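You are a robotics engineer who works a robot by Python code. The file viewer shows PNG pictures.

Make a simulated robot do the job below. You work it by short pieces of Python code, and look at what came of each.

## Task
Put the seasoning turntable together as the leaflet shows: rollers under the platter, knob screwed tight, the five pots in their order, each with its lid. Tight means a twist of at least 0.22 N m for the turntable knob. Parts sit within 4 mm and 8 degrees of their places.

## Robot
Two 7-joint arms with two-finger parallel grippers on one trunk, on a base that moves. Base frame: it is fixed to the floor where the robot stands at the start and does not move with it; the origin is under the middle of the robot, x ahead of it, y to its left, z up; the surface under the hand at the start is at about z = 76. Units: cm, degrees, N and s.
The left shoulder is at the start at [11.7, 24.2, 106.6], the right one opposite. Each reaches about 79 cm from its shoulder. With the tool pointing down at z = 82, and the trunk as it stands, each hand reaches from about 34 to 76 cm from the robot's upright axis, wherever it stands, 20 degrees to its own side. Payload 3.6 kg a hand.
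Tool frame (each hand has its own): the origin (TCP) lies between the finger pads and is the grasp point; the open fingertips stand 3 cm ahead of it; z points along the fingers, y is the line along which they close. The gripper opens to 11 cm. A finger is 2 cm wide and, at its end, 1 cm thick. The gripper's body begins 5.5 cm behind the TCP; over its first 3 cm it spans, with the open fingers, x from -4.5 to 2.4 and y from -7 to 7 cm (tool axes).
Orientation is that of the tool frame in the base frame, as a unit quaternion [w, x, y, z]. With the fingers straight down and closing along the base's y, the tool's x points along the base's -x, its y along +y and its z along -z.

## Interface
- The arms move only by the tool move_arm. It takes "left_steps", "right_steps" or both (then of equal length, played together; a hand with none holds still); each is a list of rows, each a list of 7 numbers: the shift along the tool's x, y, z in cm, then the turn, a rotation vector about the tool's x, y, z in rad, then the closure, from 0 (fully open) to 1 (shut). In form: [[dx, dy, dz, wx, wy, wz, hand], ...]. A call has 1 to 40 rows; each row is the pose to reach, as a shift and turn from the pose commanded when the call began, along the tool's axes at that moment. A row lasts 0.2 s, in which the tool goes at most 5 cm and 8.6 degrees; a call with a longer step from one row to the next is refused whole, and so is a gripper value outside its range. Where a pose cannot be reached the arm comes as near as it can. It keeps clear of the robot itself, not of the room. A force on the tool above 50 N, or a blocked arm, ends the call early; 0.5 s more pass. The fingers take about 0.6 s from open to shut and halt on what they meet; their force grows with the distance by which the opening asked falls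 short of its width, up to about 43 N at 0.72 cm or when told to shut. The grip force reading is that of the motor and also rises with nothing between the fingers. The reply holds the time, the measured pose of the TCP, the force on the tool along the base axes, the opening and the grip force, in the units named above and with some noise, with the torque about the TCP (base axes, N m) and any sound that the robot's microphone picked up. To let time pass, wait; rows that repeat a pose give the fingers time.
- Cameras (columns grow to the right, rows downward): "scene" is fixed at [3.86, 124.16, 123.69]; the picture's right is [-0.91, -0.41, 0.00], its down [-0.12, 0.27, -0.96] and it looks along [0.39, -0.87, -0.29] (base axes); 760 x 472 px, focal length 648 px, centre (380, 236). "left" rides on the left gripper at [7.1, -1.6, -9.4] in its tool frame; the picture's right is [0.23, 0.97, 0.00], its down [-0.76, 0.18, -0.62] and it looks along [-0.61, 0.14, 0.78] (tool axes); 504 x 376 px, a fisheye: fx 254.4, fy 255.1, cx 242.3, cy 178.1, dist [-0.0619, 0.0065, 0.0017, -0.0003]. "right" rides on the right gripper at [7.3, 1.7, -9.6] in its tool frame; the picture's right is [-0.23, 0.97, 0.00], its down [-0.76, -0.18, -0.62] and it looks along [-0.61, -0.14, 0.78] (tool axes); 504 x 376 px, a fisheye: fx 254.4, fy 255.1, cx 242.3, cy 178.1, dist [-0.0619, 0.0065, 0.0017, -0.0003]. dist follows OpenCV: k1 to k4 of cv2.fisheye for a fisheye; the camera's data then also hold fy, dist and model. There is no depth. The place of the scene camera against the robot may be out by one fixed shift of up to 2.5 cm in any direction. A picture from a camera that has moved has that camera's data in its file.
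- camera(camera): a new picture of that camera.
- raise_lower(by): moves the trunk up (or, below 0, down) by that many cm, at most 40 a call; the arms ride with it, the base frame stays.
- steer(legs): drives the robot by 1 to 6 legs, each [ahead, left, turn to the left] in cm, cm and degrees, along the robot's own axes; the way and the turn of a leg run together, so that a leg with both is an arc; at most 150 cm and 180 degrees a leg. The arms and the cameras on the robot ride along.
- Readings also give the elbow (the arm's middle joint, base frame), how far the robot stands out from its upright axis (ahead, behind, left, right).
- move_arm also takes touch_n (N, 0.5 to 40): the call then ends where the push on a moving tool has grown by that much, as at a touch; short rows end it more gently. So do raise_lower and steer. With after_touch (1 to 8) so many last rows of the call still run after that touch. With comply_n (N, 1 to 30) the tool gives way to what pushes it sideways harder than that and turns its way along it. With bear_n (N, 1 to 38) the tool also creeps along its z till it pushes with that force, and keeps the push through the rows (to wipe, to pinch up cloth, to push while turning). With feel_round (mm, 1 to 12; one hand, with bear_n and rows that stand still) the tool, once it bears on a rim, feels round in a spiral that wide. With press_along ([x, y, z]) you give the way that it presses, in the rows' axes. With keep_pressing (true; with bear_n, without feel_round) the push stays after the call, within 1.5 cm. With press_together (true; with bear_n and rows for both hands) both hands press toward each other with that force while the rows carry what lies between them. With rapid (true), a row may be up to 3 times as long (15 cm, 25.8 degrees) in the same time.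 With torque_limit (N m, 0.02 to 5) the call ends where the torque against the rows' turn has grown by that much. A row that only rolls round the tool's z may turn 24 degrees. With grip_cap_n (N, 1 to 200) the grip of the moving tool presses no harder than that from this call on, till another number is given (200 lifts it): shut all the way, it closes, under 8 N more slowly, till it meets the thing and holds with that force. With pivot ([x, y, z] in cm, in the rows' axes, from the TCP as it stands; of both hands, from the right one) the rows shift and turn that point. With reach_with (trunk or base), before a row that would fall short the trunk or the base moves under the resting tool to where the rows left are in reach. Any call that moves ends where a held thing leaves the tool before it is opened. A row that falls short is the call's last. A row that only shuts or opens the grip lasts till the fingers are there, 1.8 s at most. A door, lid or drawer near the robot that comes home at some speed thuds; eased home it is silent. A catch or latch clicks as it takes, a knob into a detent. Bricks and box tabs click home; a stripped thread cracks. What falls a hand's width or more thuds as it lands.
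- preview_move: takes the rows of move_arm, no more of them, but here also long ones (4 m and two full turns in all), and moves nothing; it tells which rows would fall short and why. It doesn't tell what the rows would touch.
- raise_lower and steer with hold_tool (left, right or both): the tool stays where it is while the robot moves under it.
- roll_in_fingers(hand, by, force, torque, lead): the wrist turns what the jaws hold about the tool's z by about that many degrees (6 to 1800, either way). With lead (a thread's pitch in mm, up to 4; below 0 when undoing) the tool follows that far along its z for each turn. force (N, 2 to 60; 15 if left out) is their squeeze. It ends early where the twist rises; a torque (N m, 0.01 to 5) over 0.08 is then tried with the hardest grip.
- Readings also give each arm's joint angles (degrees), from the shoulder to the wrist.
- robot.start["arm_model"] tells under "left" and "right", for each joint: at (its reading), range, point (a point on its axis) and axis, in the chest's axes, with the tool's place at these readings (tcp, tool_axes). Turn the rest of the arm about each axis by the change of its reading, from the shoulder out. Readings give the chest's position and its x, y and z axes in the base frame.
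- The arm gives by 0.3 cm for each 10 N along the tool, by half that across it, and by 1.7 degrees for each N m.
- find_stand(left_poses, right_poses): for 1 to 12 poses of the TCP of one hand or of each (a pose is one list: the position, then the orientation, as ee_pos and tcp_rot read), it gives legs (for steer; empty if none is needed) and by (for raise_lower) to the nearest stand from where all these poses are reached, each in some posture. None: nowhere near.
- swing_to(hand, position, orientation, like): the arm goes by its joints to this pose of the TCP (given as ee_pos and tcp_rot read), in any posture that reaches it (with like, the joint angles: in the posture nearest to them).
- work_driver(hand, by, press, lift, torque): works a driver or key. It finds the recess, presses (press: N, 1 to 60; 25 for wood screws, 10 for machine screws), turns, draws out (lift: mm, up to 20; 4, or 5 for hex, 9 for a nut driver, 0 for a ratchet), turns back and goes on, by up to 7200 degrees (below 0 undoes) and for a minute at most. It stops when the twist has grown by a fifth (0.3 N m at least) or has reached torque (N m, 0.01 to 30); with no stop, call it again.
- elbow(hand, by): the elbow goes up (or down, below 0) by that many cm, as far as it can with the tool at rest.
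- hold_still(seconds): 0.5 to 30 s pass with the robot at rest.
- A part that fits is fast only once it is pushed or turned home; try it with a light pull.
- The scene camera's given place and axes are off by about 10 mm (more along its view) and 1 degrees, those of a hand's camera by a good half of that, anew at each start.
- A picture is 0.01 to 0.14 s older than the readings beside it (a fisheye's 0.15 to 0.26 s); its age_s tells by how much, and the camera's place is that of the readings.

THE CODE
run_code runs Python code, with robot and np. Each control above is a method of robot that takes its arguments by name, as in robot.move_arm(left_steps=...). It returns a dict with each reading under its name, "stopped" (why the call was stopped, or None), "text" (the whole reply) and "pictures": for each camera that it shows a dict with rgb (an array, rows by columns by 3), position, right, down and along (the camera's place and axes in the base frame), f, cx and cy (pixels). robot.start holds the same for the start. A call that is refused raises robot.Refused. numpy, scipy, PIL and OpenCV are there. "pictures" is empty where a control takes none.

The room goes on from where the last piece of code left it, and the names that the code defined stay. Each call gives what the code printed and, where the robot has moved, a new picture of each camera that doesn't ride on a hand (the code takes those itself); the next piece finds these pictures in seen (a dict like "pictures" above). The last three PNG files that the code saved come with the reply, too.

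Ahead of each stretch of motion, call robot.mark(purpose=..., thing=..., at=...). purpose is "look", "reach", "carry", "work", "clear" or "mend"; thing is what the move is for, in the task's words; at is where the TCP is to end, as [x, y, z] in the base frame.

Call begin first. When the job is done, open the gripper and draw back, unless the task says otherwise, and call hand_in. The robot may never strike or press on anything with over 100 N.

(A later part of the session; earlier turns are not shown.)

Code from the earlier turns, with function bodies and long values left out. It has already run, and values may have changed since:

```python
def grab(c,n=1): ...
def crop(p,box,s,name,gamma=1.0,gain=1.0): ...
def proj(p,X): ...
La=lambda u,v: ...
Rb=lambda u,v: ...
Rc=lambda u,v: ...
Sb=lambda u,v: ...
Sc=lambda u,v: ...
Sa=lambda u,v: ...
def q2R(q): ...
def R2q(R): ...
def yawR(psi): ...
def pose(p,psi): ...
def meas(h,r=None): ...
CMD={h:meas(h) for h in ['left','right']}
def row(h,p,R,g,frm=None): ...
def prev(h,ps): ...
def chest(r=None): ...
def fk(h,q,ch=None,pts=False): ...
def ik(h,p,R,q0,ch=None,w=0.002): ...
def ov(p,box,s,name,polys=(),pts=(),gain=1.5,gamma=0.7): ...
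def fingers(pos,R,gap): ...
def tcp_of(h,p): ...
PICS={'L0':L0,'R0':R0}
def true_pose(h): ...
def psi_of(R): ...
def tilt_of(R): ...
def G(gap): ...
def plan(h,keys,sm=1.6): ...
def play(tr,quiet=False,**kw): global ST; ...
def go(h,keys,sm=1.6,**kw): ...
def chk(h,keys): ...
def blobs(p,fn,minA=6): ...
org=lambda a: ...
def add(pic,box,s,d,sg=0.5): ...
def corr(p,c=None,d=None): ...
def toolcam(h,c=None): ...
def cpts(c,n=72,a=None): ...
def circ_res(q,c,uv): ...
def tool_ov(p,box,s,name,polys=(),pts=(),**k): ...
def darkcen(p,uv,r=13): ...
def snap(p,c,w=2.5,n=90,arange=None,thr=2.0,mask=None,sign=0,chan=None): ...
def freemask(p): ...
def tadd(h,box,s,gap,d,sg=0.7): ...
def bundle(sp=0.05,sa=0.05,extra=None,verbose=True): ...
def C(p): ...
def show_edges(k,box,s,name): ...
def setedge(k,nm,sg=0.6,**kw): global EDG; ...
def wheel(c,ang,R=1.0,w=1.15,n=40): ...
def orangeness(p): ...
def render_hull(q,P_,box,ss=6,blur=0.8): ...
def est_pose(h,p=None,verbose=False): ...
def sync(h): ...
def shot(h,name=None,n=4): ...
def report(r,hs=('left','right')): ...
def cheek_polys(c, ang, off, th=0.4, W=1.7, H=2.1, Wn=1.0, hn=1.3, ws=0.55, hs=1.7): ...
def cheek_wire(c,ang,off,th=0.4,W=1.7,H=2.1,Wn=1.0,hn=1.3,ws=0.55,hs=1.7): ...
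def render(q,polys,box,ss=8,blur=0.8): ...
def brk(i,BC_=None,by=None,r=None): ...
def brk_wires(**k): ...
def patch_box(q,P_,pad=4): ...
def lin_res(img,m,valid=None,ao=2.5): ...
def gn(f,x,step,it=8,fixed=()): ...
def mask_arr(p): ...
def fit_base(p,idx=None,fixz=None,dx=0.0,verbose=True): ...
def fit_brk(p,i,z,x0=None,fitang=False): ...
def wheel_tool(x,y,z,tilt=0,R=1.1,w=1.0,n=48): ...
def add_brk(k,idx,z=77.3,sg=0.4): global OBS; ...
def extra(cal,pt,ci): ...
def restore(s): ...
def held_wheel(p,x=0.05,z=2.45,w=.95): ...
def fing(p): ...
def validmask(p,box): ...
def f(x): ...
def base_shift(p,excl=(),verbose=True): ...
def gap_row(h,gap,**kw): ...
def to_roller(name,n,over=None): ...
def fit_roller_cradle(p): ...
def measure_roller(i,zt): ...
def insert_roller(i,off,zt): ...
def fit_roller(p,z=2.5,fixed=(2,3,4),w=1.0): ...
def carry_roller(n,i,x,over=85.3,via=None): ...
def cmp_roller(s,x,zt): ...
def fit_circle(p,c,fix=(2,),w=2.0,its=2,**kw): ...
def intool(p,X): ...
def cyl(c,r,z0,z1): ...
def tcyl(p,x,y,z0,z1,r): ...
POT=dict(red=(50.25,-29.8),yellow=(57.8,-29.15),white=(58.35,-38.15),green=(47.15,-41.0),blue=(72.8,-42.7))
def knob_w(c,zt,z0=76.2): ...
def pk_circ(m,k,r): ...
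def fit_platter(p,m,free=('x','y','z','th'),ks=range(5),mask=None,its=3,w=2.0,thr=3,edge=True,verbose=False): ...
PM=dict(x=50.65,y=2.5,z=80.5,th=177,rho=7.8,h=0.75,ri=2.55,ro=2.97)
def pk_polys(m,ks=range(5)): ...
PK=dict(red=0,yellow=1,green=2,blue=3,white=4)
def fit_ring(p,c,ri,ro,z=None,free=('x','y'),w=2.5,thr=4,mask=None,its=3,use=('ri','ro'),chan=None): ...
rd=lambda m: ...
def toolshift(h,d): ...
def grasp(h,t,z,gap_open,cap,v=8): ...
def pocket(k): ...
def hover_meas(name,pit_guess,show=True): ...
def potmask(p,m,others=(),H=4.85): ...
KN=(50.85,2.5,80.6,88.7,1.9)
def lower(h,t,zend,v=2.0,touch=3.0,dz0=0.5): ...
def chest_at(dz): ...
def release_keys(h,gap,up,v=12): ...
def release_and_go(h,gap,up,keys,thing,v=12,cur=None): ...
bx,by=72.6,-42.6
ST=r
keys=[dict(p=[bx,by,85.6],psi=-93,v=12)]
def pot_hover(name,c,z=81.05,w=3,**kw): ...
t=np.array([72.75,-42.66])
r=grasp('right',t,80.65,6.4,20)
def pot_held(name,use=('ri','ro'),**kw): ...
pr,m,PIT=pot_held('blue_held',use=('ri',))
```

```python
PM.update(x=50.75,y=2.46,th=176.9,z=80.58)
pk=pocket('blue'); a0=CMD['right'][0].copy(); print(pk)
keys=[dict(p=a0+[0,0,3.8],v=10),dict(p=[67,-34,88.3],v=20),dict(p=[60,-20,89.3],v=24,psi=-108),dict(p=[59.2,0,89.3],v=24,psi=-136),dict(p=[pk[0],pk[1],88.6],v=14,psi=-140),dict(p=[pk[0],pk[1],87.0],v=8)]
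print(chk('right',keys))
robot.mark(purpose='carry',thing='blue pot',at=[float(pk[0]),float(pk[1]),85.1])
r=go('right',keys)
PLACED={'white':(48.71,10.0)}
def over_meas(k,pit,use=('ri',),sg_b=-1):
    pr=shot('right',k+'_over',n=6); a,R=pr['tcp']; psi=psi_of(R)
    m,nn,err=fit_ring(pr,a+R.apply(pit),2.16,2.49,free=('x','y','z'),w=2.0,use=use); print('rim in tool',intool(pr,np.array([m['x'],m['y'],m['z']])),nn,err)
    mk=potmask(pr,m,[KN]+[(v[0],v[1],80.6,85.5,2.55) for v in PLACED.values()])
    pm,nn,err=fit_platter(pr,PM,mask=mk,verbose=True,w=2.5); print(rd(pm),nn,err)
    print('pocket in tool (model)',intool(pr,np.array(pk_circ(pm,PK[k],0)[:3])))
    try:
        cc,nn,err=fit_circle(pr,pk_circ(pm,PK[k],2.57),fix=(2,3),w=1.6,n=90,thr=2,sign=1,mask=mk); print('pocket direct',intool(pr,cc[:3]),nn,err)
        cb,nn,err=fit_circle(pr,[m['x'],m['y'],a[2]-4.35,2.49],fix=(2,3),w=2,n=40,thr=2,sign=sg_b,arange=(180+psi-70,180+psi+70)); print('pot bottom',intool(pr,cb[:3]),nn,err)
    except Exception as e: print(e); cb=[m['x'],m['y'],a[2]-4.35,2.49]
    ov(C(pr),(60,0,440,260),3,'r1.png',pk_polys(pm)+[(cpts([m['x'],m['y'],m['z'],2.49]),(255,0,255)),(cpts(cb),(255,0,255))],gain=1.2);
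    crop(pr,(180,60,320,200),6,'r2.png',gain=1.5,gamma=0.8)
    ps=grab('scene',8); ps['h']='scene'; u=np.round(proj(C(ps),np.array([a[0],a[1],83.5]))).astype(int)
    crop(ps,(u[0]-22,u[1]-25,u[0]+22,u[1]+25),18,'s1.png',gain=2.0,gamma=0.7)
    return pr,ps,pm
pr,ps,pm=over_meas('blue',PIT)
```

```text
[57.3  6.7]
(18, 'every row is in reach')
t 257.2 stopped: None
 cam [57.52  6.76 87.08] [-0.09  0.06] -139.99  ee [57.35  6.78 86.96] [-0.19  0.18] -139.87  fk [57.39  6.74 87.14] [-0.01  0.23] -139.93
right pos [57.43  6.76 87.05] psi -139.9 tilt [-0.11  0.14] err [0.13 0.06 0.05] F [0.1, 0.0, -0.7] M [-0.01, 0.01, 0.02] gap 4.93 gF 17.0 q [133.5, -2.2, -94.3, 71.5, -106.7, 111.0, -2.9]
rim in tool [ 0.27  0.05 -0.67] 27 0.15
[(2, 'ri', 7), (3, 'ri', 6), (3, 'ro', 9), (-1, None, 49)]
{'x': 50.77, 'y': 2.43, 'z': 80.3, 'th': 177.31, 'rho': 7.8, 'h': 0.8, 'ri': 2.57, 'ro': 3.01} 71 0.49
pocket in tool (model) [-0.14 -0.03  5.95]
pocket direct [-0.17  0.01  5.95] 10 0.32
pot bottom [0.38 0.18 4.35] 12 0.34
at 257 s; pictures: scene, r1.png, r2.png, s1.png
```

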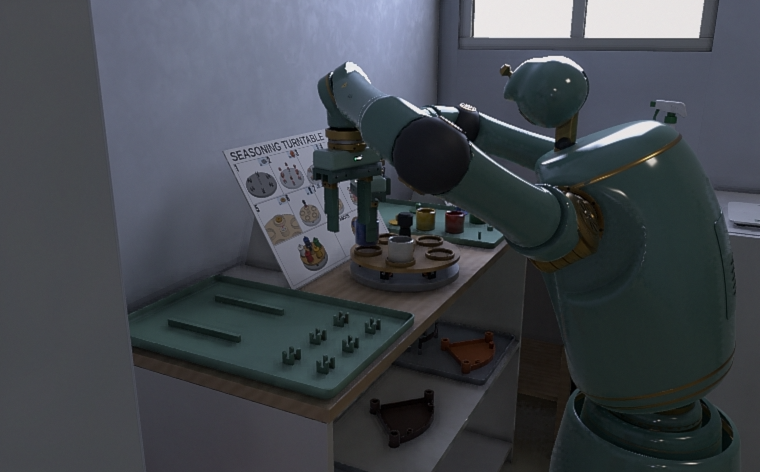

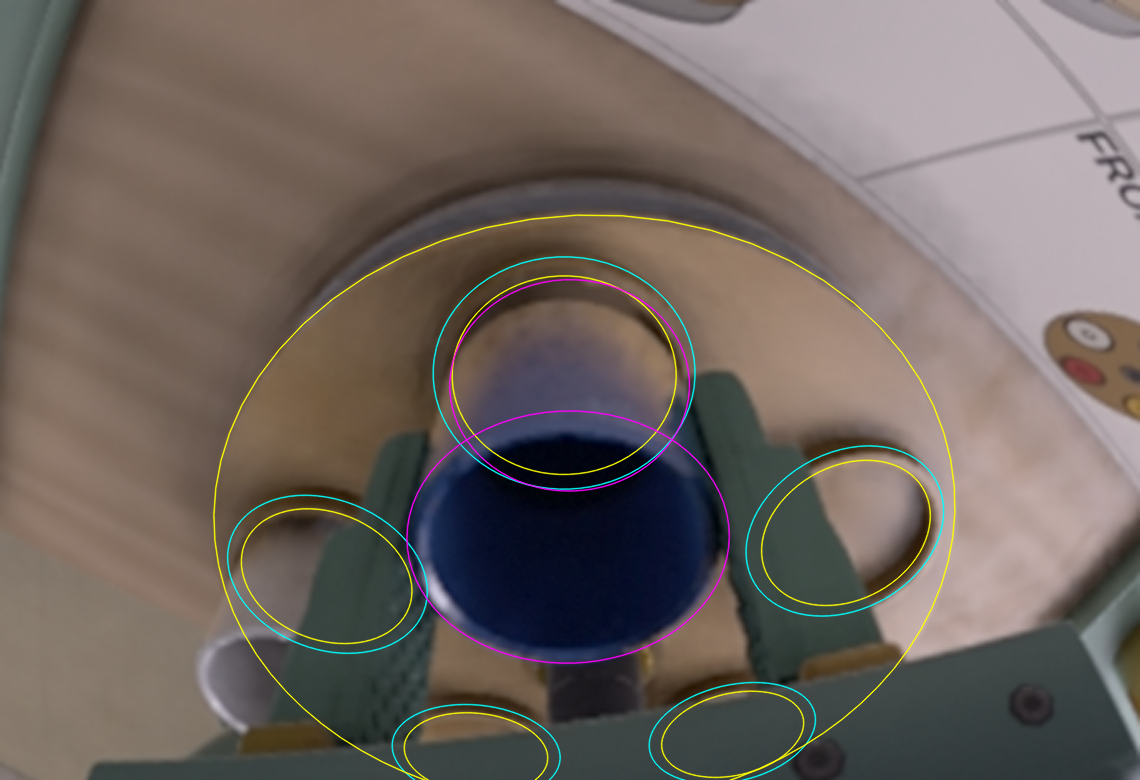

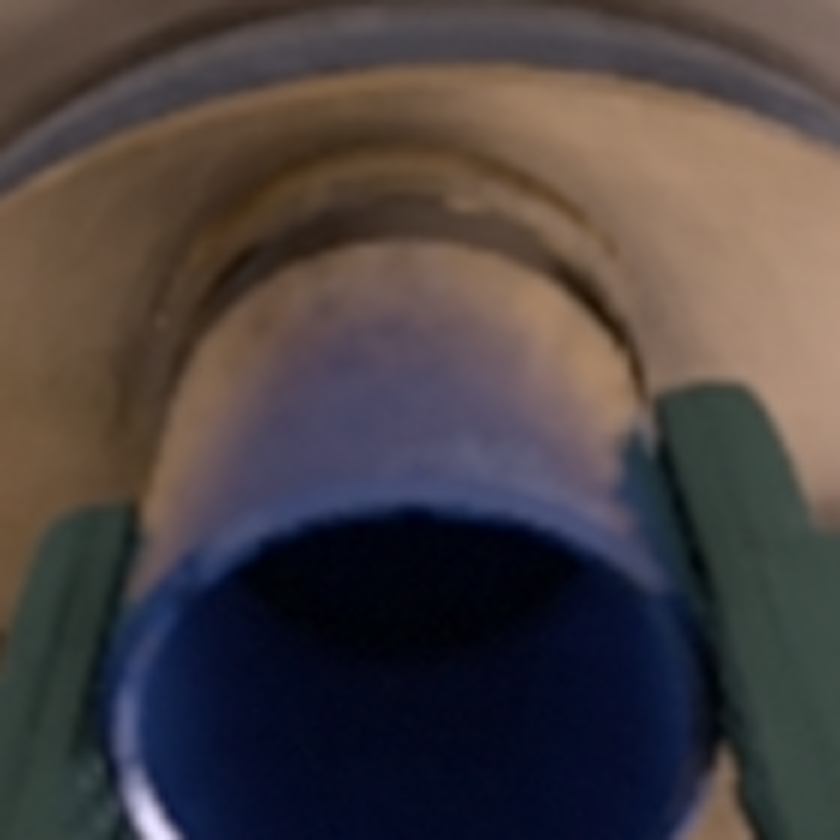

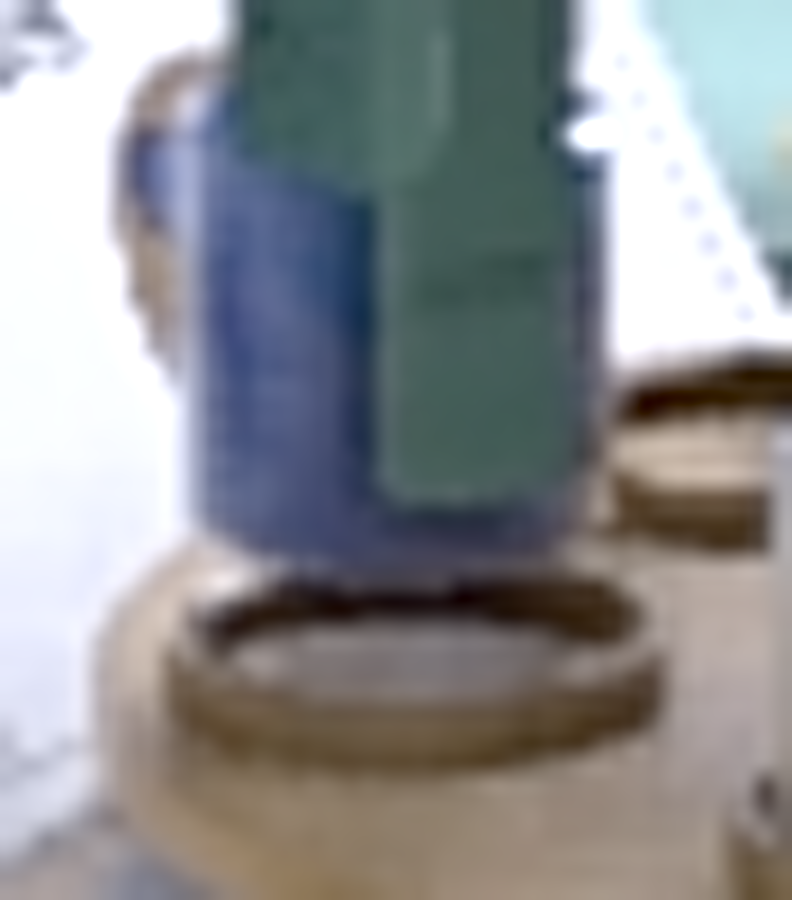

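```python
def arcfit(p,c_tool,r,half,sign,w=1.5,thr=1.5,fix=(2,3),chan=None):
    a,R=p['tcp']; psi=psi_of(R); c=a+R.apply(c_tool)
    kw=dict(sign=sign) if chan is None else dict(chan=chan)
    cc,nn,err=fit_circle(p,[c[0],c[1],c[2],r],fix=fix,w=w,n=40,thr=thr,arange=(180+psi-half,180+psi+half),**kw)
    return intool(p,cc[:3]),round(cc[3],2),nn,err,cc
for nm in ('white_over','blue_over'):
    p=PICS[nm]; zt=p['tcp'][0][2]
    print(nm,'bottom',arcfit(p,[0,-0.03,4.35],2.5,70,-1)[:4])
    print(nm,'pocket in',arcfit(p,[0,0,zt-81.38],2.57,55,1)[:4])
    print(nm,'pocket out base',arcfit(p,[0,0,zt-80.58],3.0,60,-1)[:4])
    cc,nn,err=fit_circle(p,[50.75,2.46,80.58,11.52],fix=(2,3),w=2,n=160,thr=3,mask=freemask(p)); print('  platter',cc,nn,err)
    cc,nn,err=fit_circle(p,[50.75,2.46,80.58,11.52],fix=(3,),w=2,n=160,thr=3,mask=freemask(p)); print('  platter',cc,nn,err)
# scene profiles
im=np.asarray(ps['rgb'],float)
u=proj(C(ps),np.array([57.4,6.75,83.5])); print(u)
np.set_printoptions(linewidth=220)
for v in (238,240,241,242,252,253,254,255):
    print(v,np.round(im[v,350:385].mean(1)).astype(int))
pl=shot('left',n=8)
crop(pl,(30,120,130,220),9,'l1.png',gain=1.6,gamma=0.8)
```

```text
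white_over bottom (array([-0.06, -0.04,  4.35]), np.float64(2.5), 40, 0.12)
white_over pocket in (array([ 0.01, -0.12,  5.61]), np.float64(2.57), 35, 0.19)
white_over pocket out base (array([-0.14, -0.06,  6.42]), np.float64(3.0), 38, 0.22)
  platter [50.76  2.42 80.58 11.52] 76 0.54
  platter [50.77  2.42 80.51 11.52] 77 0.57
blue_over bottom (array([-0.03, -0.05,  4.35]), np.float64(2.5), 40, 0.12)
blue_over pocket in (array([-0.04, -0.09,  5.67]), np.float64(2.57), 33, 0.35)
blue_over pocket out base (array([-0.23, -0.11,  6.47]), np.float64(3.0), 11, 0.15)
  platter [50.77  2.56 80.58 11.52] 63 0.69
  platter [50.77  2.44 80.25 11.52] 69 0.46
[366.94 238.55]
238 [129 130 130 131 131  93  53  37  31  32  32  33  30  26  16  15  29  27  26  26  26  25  25  25  25  25  24  23  37  60  70  76  80  78  78]
240 [126 125 126 127 130  94  54  40  37  38  34  31  28  25  19  19  31  30  28  27  27  27  27  27  27  25  26  35  45  33  47  68  79  80  82]
241 [125 126 126 128 129  93  57  45  40  39  34  30  27  26  20  18  24  30  29  29  30  26  26  23  26  28  31  38  53  24  22  29  34  33  34]
242 [123 124 124 127 128  96  57  44  39  37  31  28  26  26  22  22  19  18  15  14  16  15  15  18  21  27  30  40  55  26  17  19  21  21  22]
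252 [81 75 72 66 37 29 32 31 31 32 30 33 39 40 40 40 43 43 44 42 39 38 36 32 28 26 24 24 20 19 18 25 56 67 69]
253 [78 68 62 62 36 24 25 28 31 30 28 28 29 28 29 29 31 31 30 29 28 27 26 24 21 22 21 18 17 15 14 29 60 68 70]
254 [80 67 58 55 41 26 23 22 23 26 27 27 27 28 28 29 30 29 30 28 26 26 25 21 18 19 17 14 15 17 24 43 61 65 69]
255 [79 65 54 51 39 32 30 23 22 24 23 22 23 24 25 26 26 26 26 24 23 21 18 16 14 17 17 21 34 42 54 53 60 65 67]
at 257 s; pictures: l1.png
```

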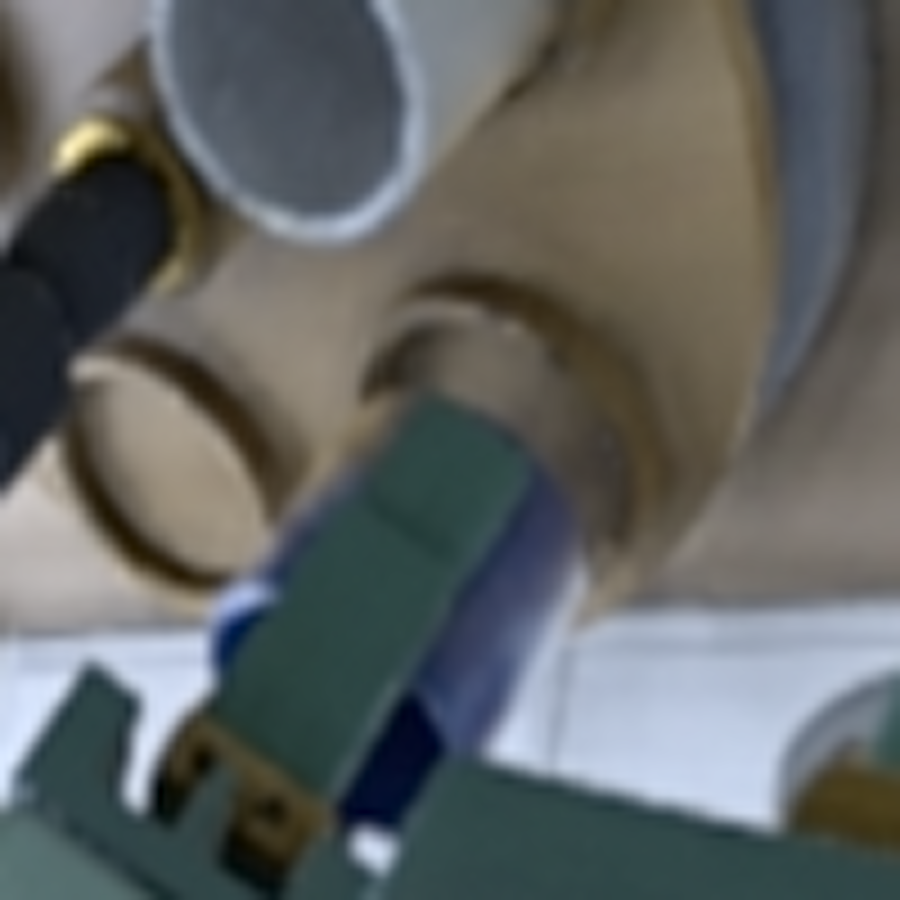

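```python
t=toolshift('right',(-0.11,-0.03))
r=lower('right',t,84.8,v=1.6)
def after(k):
    a=est_pose('right')[0]
    ps=grab('scene',6); ps['h']='scene'; u=np.round(proj(C(ps),np.array([a[0],a[1],83.5]))).astype(int)
    crop(ps,(u[0]-22,u[1]-25,u[0]+22,u[1]+25),14,'s1.png',gain=2.0,gamma=0.7)
    pr=shot('right',k+'_in'); crop(pr,(170,60,330,230),5,'r2.png',gain=1.5,gamma=0.8)
    return pr,ps
pr,ps=after('blue')
```

```text
t 259.6 stopped: stopped in row 8 (right hand): the force on the tool changed by as much as was asked; the commanded pose now lies on the row's line, as far along as the tool got
 cam [57.22  6.7  85.03] [-0.05  0.12] -139.90  ee [57.39  6.75 85.  ] [-0.19  0.18] -139.87  fk [57.26  6.69 85.09] [0.02 0.15] -140.02
right pos [57.29  6.72 85.03] psi -139.9 tilt [-0.09  0.15] err [0.1  0.07 0.23] F [-0.3, -0.5, -0.5] M [0.0, -0.01, -0.02] gap 4.93 gF 17.2 q [131.3, -1.7, -94.8, 73.5, -107.7, 108.9, -0.5]
{'stopped in row 8 (right hand)': "the force on the tool changed by as much as was asked; the commanded pose now lies on the row's line, as far along as the tool got"}
at 260 s; pictures: scene, s1.png, r2.png
```

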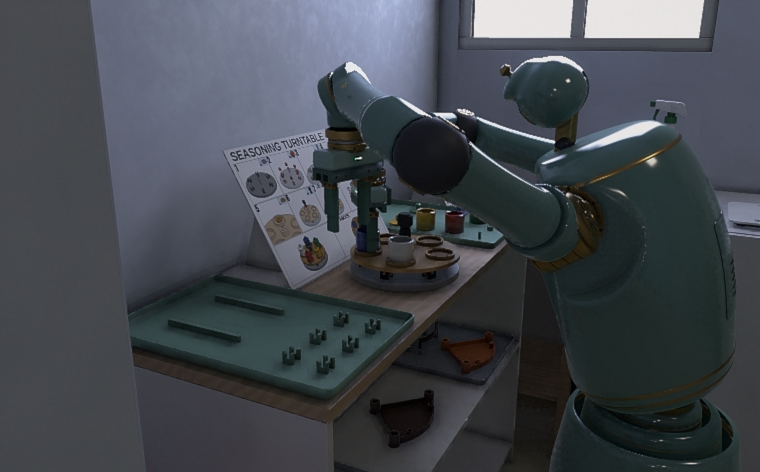

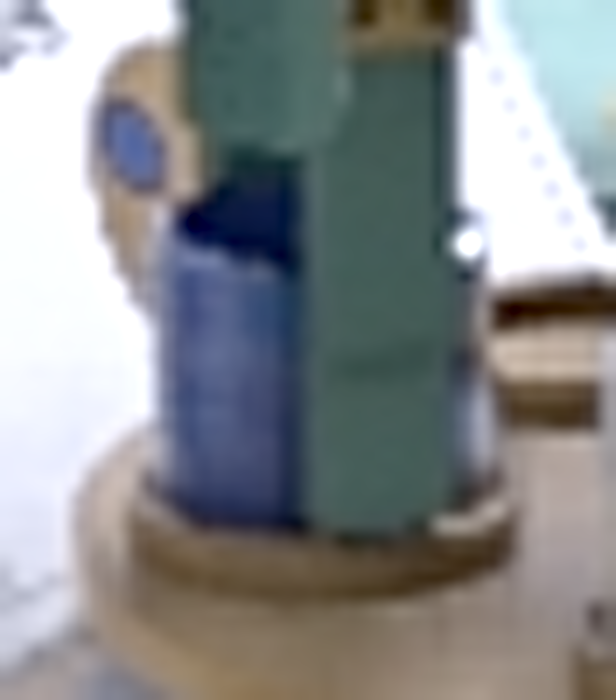

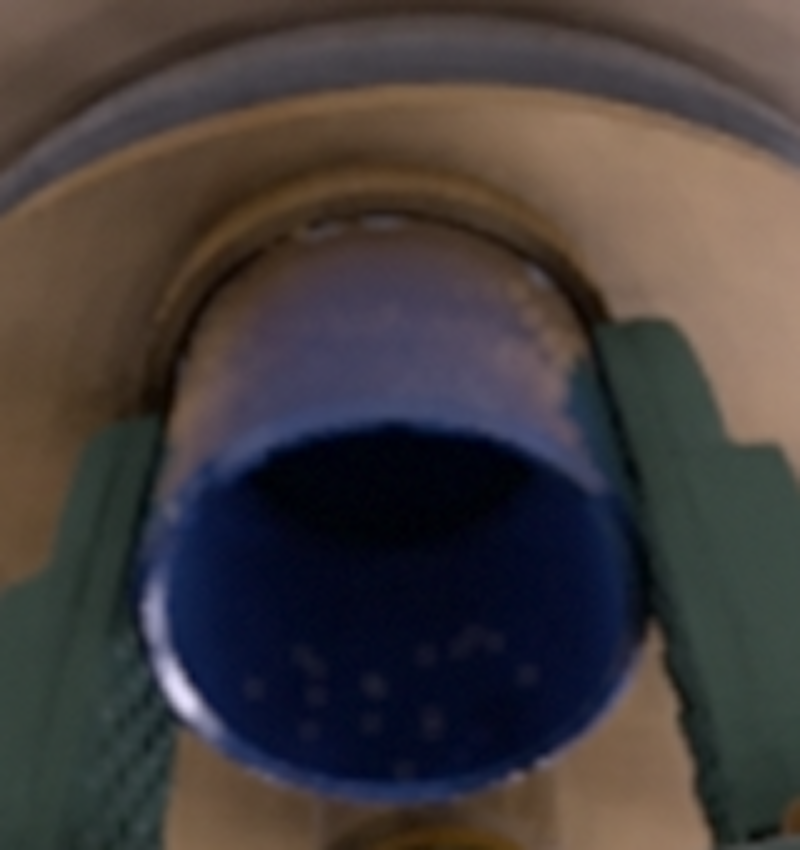

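```python
PLACED['blue']=(57.29,6.72)
a0=release_and_go('right',6.5,8,None,'blue pot')
gx,gy=POT['green']
robot.mark(purpose='reach',thing='green pot',at=[gx,gy,80.65])
keys=[dict(p=a0+[0,0,4.5],v=10),dict(p=a0+[-0.2,-1.5,8.2],v=14),dict(p=[54,-10,93.4],v=24,psi=-115,gap=7,w=42),dict(p=[gx+0.4,gy+2.2,89.0],psi=-60,v=24,w=42),dict(p=[gx,gy,85.7],psi=-55,v=12)]
print(chk('right',keys))
r=go('right',keys)
pr,m,it=pot_hover('green_hover',(gx,gy),use=('ri',))
```

```text
(17, 'every row is in reach')
t 263.9 stopped: None
 cam [ 46.77 -41.06  85.93] [0.11 0.01] -54.93  ee [ 46.73 -41.31  85.88] [0.05 0.1 ] -55.03  fk [ 46.68 -41.04  85.86] [0.14 0.09] -55.07
right pos [ 46.74 -41.15  85.9 ] psi -55.0 tilt [0.09 0.06] err [-0.41 -0.15  0.2 ] F [0.8, -0.3, -0.2] M [-0.02, 0.01, 0.01] gap 6.99 gF 0.1 q [154.0, 84.0, -110.7, 118.7, -125.1, 130.5, -136.8]
{'x': 46.93, 'y': -41.04, 'z': 81.05, 'ri': 2.16, 'ro': 2.49} 52 0.4 [-0.02  0.22  4.85]
at 264 s; pictures: scene, r2.png, r1.png
```

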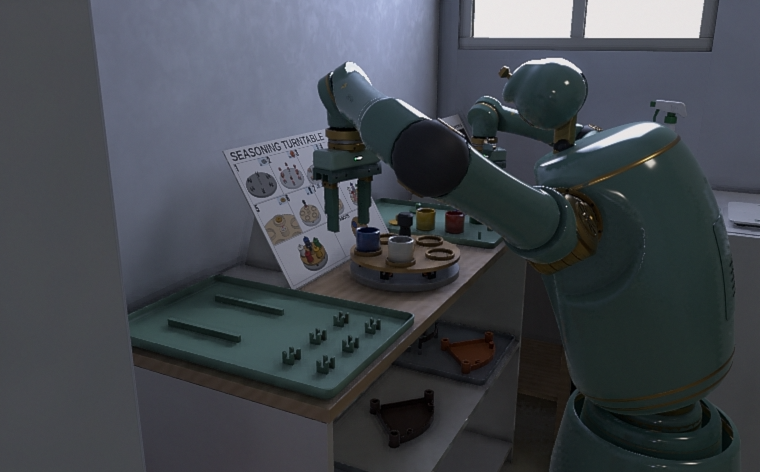

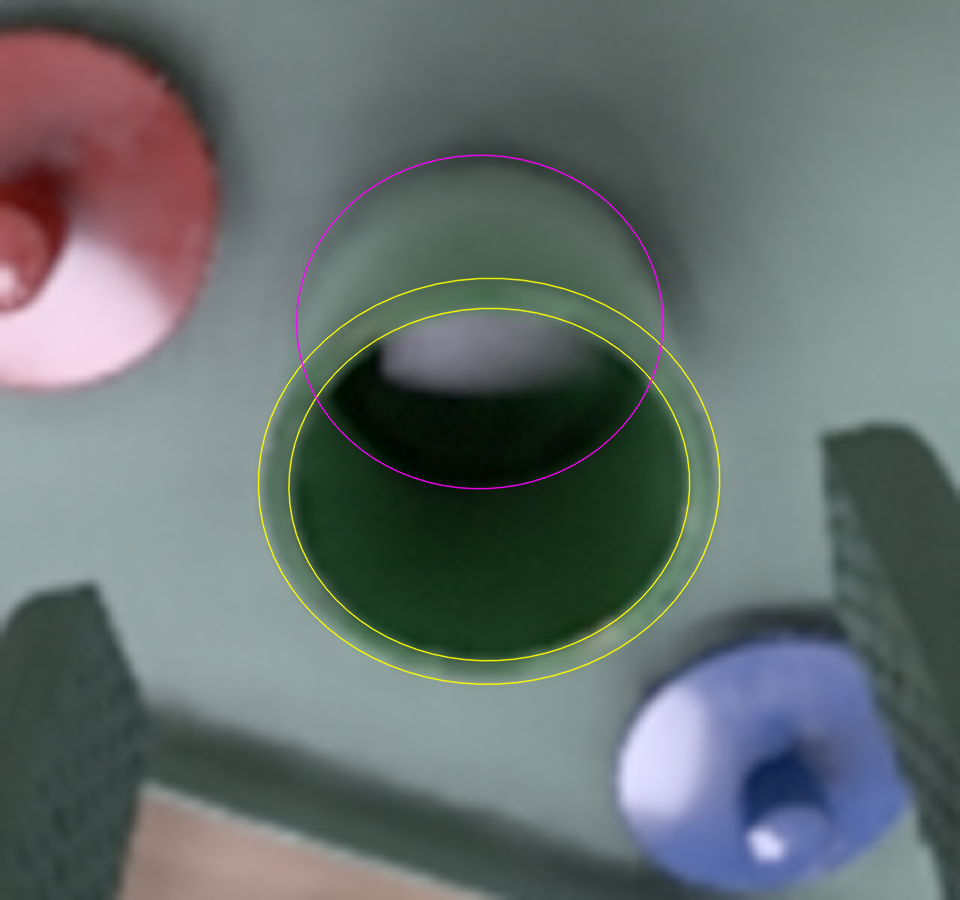

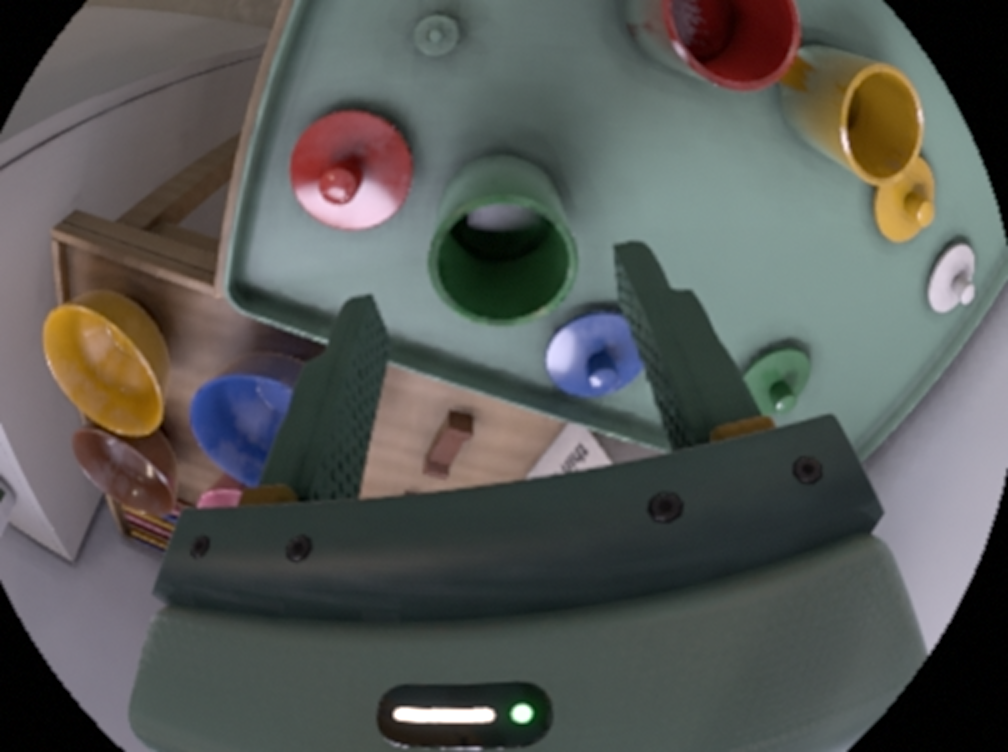

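```python
print(pr['tcp'][0], [tcp_of('right',grab('right'))[0] for i in range(3)])
t=toolshift('right',(-0.02,0.2))
robot.mark(purpose='reach',thing='green pot',at=[46.93,-41.04,80.65])
r=grasp('right',t,80.52,6.4,20)
pr,m,PIT=pot_held('green_held',use=('ri',))
```

```text
[ 46.74 -41.15  85.9 ] [array([ 46.77, -41.06,  85.93]), array([ 46.77, -41.06,  85.93]), array([ 46.77, -41.06,  85.93])]
t 266.6 stopped: None
 cam [ 46.97 -40.96  80.53] [-0.02 -0.09] -55.01  ee [ 47.   -40.88  80.62] [-0.15 -0.05] -55.03  fk [ 46.8  -40.81  80.6 ] [-0.1   0.03] -54.94
right pos [ 46.94 -40.89  80.58] psi -55.0 tilt [-0.09 -0.04] err [-0.38  0.01  0.06] F [1.5, 0.4, 1.2] M [-0.02, -0.02, 0.01] gap 4.92 gF 16.3 q [146.4, 85.8, -112.4, 121.3, -123.7, 118.9, -129.9]
{'x': 46.89, 'y': -40.87, 'z': 81.21, 'ri': 2.16, 'ro': 2.49} 41 0.2 [ 0.05 -0.03 -0.63]
at 267 s; pictures: scene, r2.png
```

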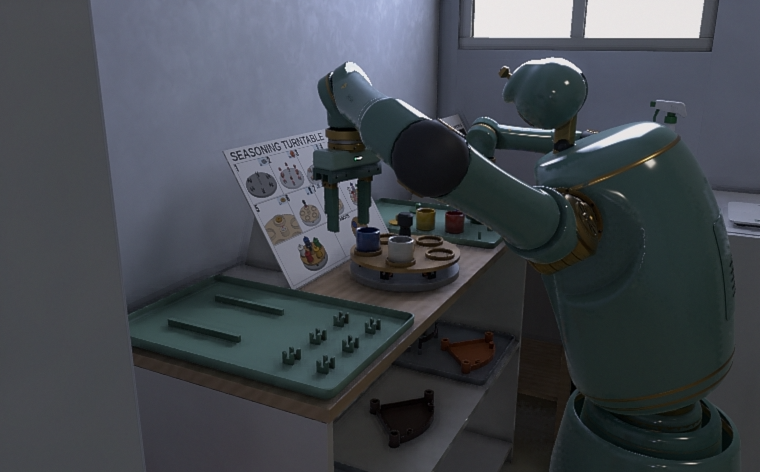

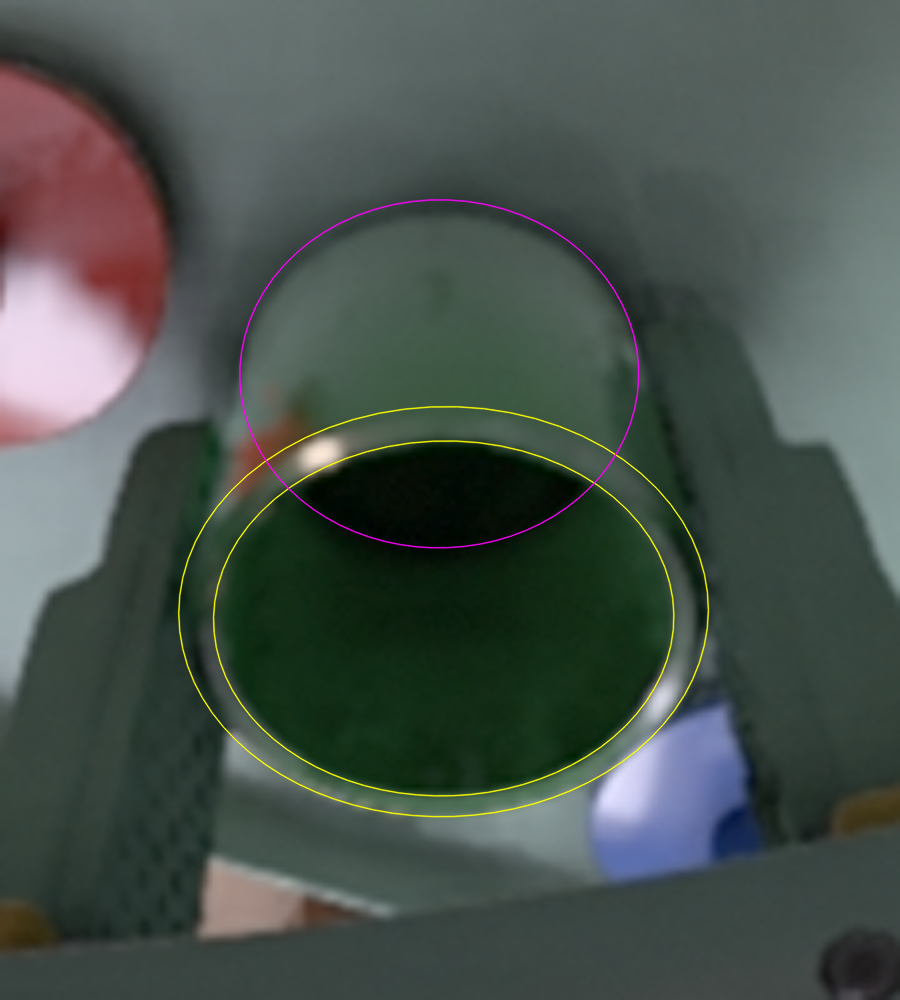

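```python
pk=pocket('green'); a0=CMD['right'][0].copy(); print(pk)
keys=[dict(p=a0+[0,0,4.5],v=12),dict(p=a0+[0.6,3.0,7.8],v=16),dict(p=[56.0,-6,89.2],v=24,psi=-46),dict(p=[pk[0],pk[1],88.4],v=14,psi=-45),dict(p=[pk[0],pk[1],86.9],v=8)]
print(chk('right',keys))
robot.mark(purpose='carry',thing='green pot',at=[float(pk[0]),float(pk[1]),85.0])
r=go('right',keys)
def over2(k,pit):
    pr=shot('right',k+'_over',n=6); a,R=pr['tcp']; zt=a[2]; zb=pit[2]+4.8
    m=dict(zip('xyz',a+R.apply(pit)))
    b=arcfit(pr,[pit[0]-0.05,pit[1],zb],2.5,70,-1,w=2); print('bottom',b[:4])
    mk=potmask(pr,m,[KN]+[(v[0],v[1],80.6,85.5,2.55) for v in PLACED.values()])
    pm,nn,err=fit_platter(pr,PM,mask=mk,verbose=True,w=2.5,free=('x','y','th')); print(rd(pm),nn,err)
    pt=intool(pr,np.array(pk_circ(pm,PK[k],0)[:3])); print('pocket in tool (model)',pt)
    i=arcfit(pr,pt,2.57,55,1); print('pocket in',i[:4])
    try: print('pocket out base',arcfit(pr,pt+[-0.1,0,0.8],3.0,60,-1)[:4])
    except Exception as e: print(e)
    ov(C(pr),(60,0,440,260),3,'r1.png',pk_polys(pm)+[(cpts(b[4]),(255,0,255))],gain=1.2);
    crop(pr,(180,60,320,200),6,'r2.png',gain=1.5,gamma=0.8)
    ps=grab('scene',8); ps['h']='scene'; u=np.round(proj(C(ps),np.array([a[0],a[1],83.5]))).astype(int)
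    crop(ps,(u[0]-22,u[1]-25,u[0]+22,u[1]+25),18,'s1.png',gain=2.0,gamma=0.7)
    return pr,ps,pm
pr,ps,pm=over2('green',np.array([0,-0.03,-0.55]))
```

```text
[56.8  -2.46]
(15, 'every row is in reach')
t 270.0 stopped: None
 cam [56.59 -2.53 86.93] [ 0.11 -0.12] -45.45  ee [56.8  -2.31 86.93] [ 0.06 -0.15] -45.39  fk [56.57 -2.43 86.91] [ 0.06 -0.1 ] -45.40
right pos [56.66 -2.42 86.93] psi -45.4 tilt [ 0.08 -0.13] err [-0.14  0.04  0.03] F [-0.5, -0.2, -2.0] M [0.0, -0.01, -0.04] gap 4.92 gF 16.4 q [133.8, 15.1, -93.2, 90.2, -108.6, 112.0, -96.3]
bottom (array([-0.18, -0.04,  4.25]), np.float64(2.5), 38, 0.15)
[(0, 'ri', 13), (0, 'ro', 11), (1, 'ri', 28), (1, 'ro', 33), (2, 'ri', 7), (2, 'ro', 13), (3, 'ro', 8), (-1, None, 36)]
{'x': 50.91, 'y': 2.46, 'z': 80.58, 'th': 177.41, 'rho': 7.8, 'h': 0.8, 'ri': 2.57, 'ro': 3.01} 149 0.35
pocket in tool (model) [-0.21  0.26  5.55]
pocket in (array([-0.13,  0.21,  5.55]), np.float64(2.57), 34, 0.45)
pocket out base (array([-0.33,  0.35,  6.35]), np.float64(3.0), 27, 0.25)
at 270 s; pictures: scene, r1.png, r2.png, s1.png
```

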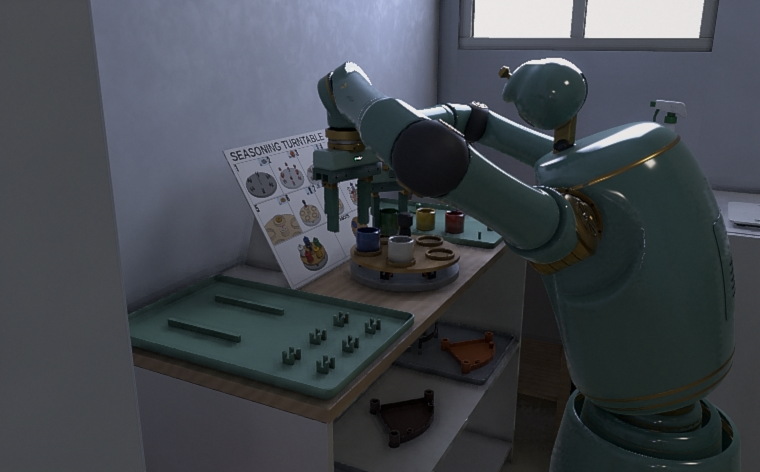

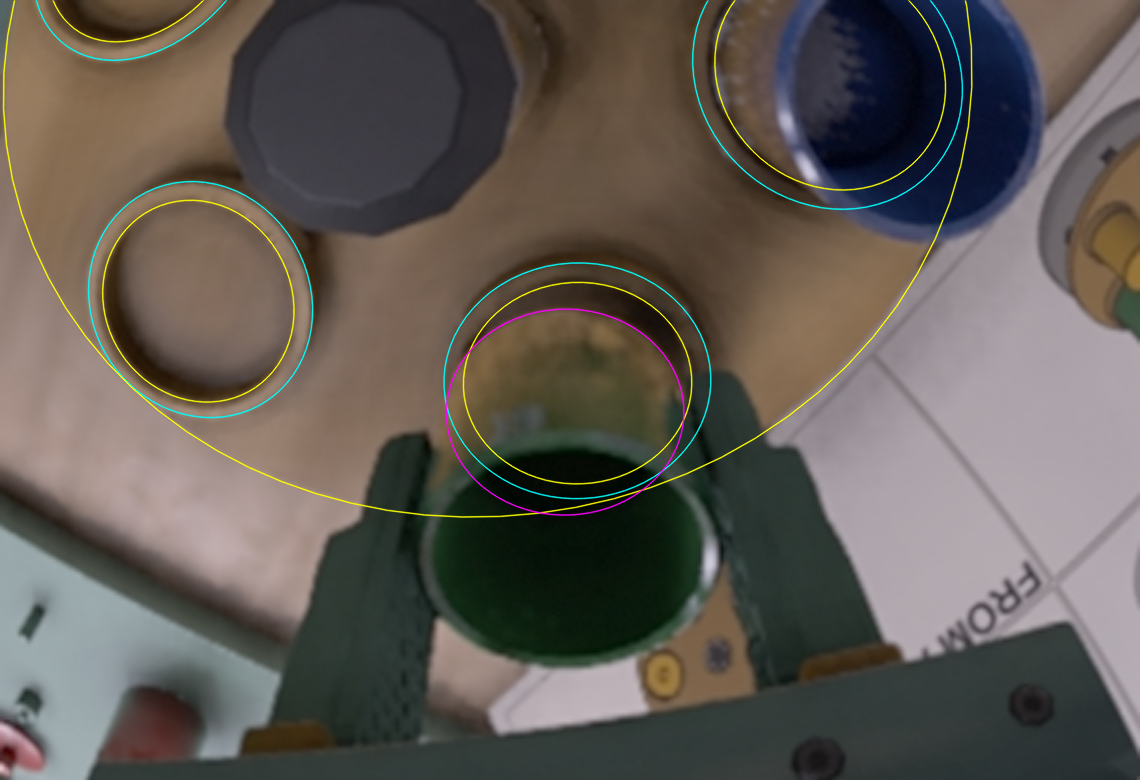

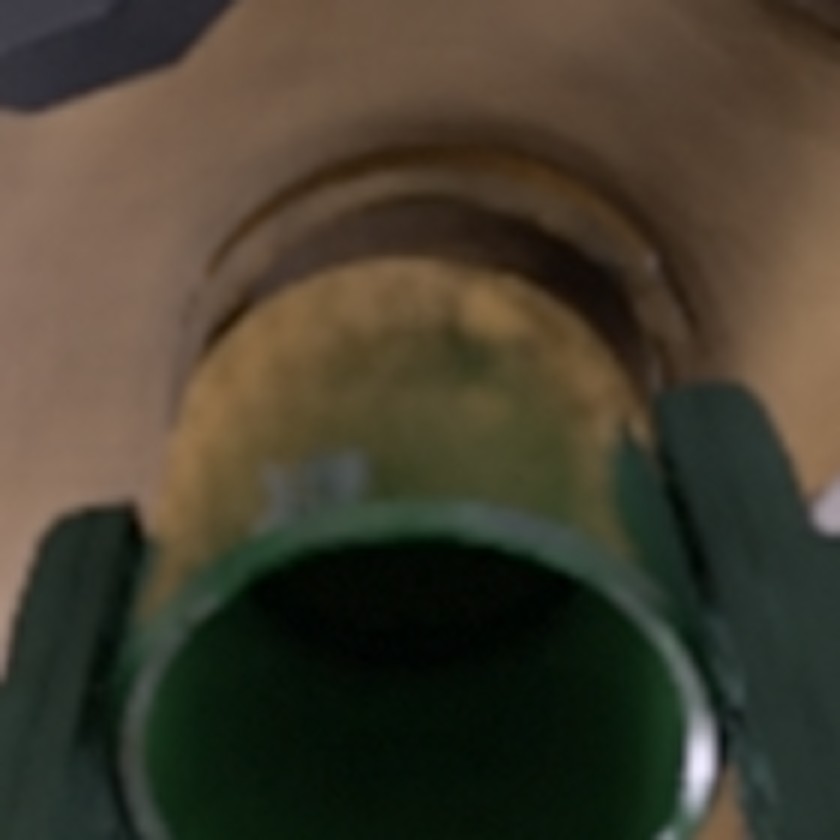

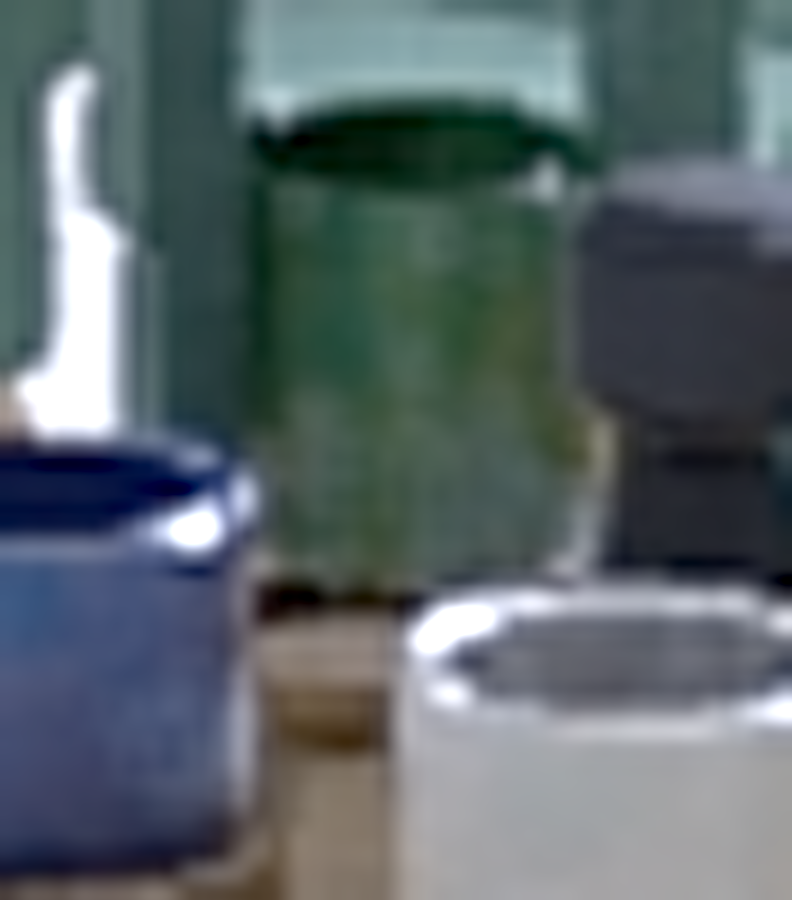

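```python
zt=pr['tcp'][0][2]
b=arcfit(pr,[-0.18,-0.04,4.25],2.5,70,-1)
for x0 in (-0.13,-0.03):
  for half in (45,60):
    i=arcfit(pr,[x0,0.25,zt-81.38],2.57,half,1); print(i[:4])
i2=arcfit(pr,[-0.05,0.25,zt-81.38],2.57,60,1,fix=(2,)); print(i2[:4])
o=arcfit(pr,[-0.1,0.25,zt-81.38],3.0,60,-1); print('outer top',o[:4])
ov(C(pr),(190,65,310,165),8,'r2.png',[cpts(i[4]),(cpts(b[4]),(255,0,255)),(cpts(o[4]),(0,255,255))],gain=1.5,gamma=0.8);
pw=PICS['white_over']; zw=pw['tcp'][0][2]
iw=arcfit(pw,[0,-0.05,zw-81.38],2.57,60,1); bw=arcfit(pw,[0,-0.03,4.35],2.5,70,-1); print(iw[:4],bw[:4])
ov(C(pw),(190,65,310,165),8,'r3.png',[cpts(iw[4]),(cpts(bw[4]),(255,0,255))],gain=1.5,gamma=0.8);
```

```text
(array([-0.12,  0.25,  5.55]), np.float64(2.57), 40, 0.64)
(array([-0.11,  0.2 ,  5.55]), np.float64(2.57), 39, 0.62)
(array([-0.08,  0.33,  5.55]), np.float64(2.57), 30, 0.23)
(array([-0.11,  0.21,  5.55]), np.float64(2.57), 39, 0.59)
(array([0.08, 0.24, 5.55]), np.float64(2.4), 39, 0.35)
outer top (array([-0.13,  0.4 ,  5.55]), np.float64(3.0), 26, 0.28)
(array([ 0.01, -0.13,  5.61]), np.float64(2.57), 35, 0.14) (array([-0.06, -0.04,  4.35]), np.float64(2.5), 40, 0.12)
at 270 s; pictures: r2.png, r3.png
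```

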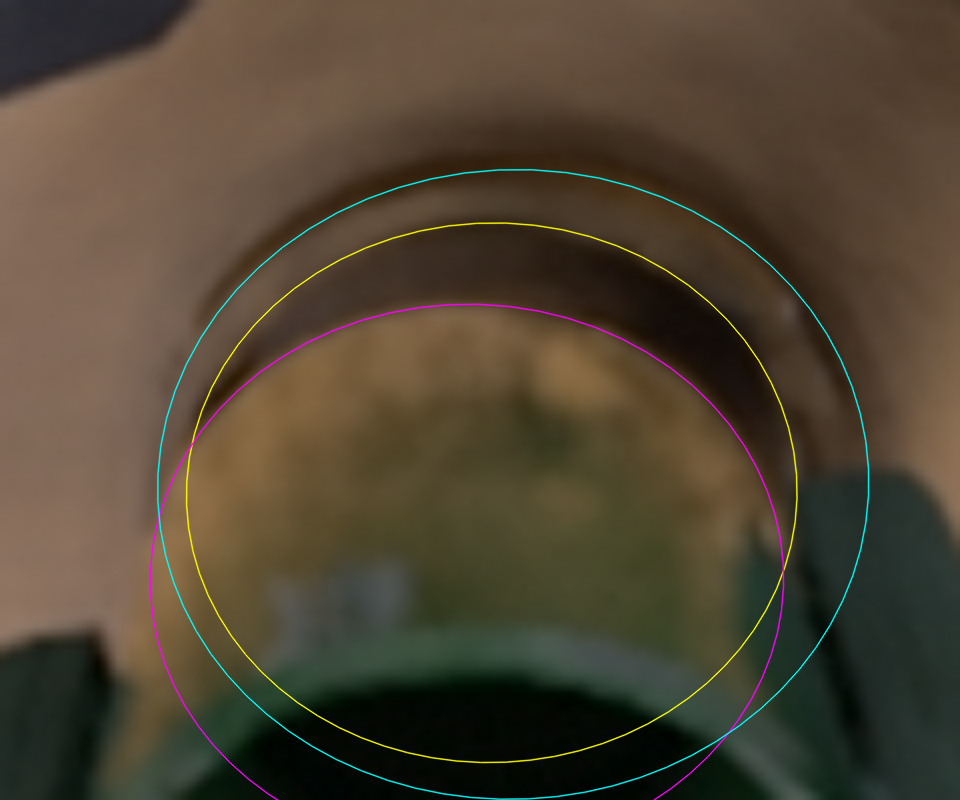

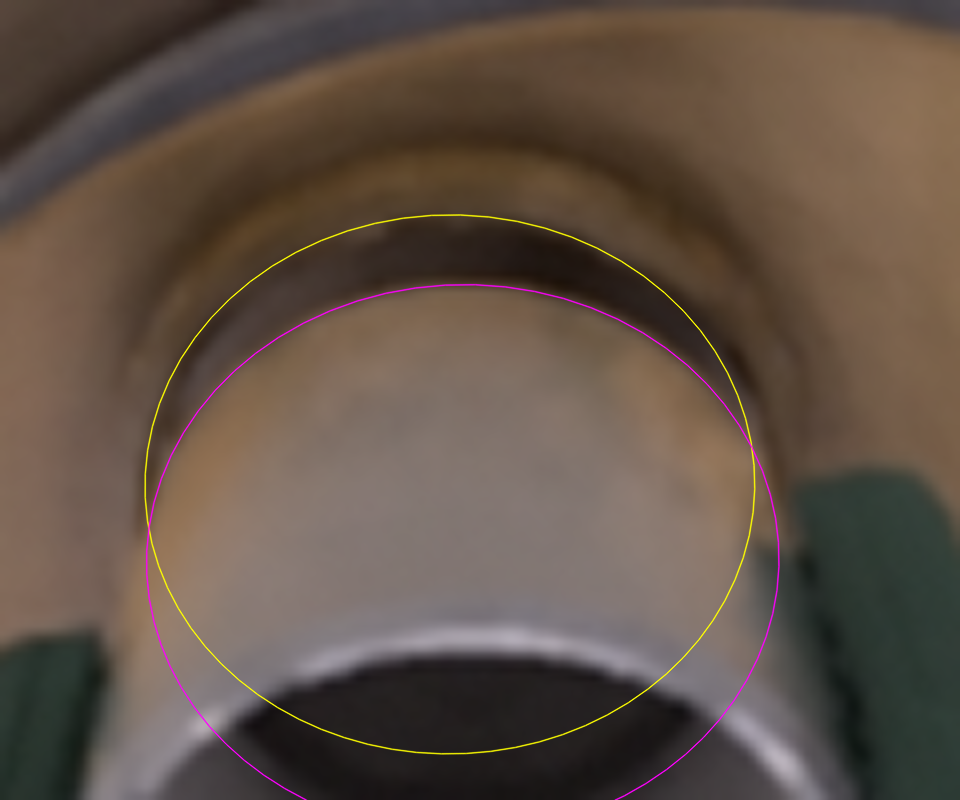

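```python
t=toolshift('right',(-0.02,0.29))
r=lower('right',t,84.6,v=1.6,dz0=0.35)
pr,ps=after('green')
```

```text
t 272.3 stopped: stopped in row 9 (right hand): the force on the tool changed by as much as was asked; the commanded pose now lies on the row's line, as far along as the tool got
 cam [56.8  -2.23 85.02] [ 0.1  -0.14] -45.37  ee [56.88 -2.11 84.98] [ 0.11 -0.04] -45.39  fk [56.69 -2.14 84.97] [ 0.12 -0.11] -45.30
right pos [56.81 -2.16 84.99] psi -45.4 tilt [ 0.11 -0.1 ] err [-0.21  0.11  0.39] F [-0.2, 0.2, -0.1] M [0.0, 0.0, -0.01] gap 4.92 gF 16.8 q [131.7, 14.8, -93.9, 90.8, -109.6, 109.9, -94.7]
{'stopped in row 9 (right hand)': "the force on the tool changed by as much as was asked; the commanded pose now lies on the row's line, as far along as the tool got"}
at 272 s; pictures: scene, s1.png, r2.png
```

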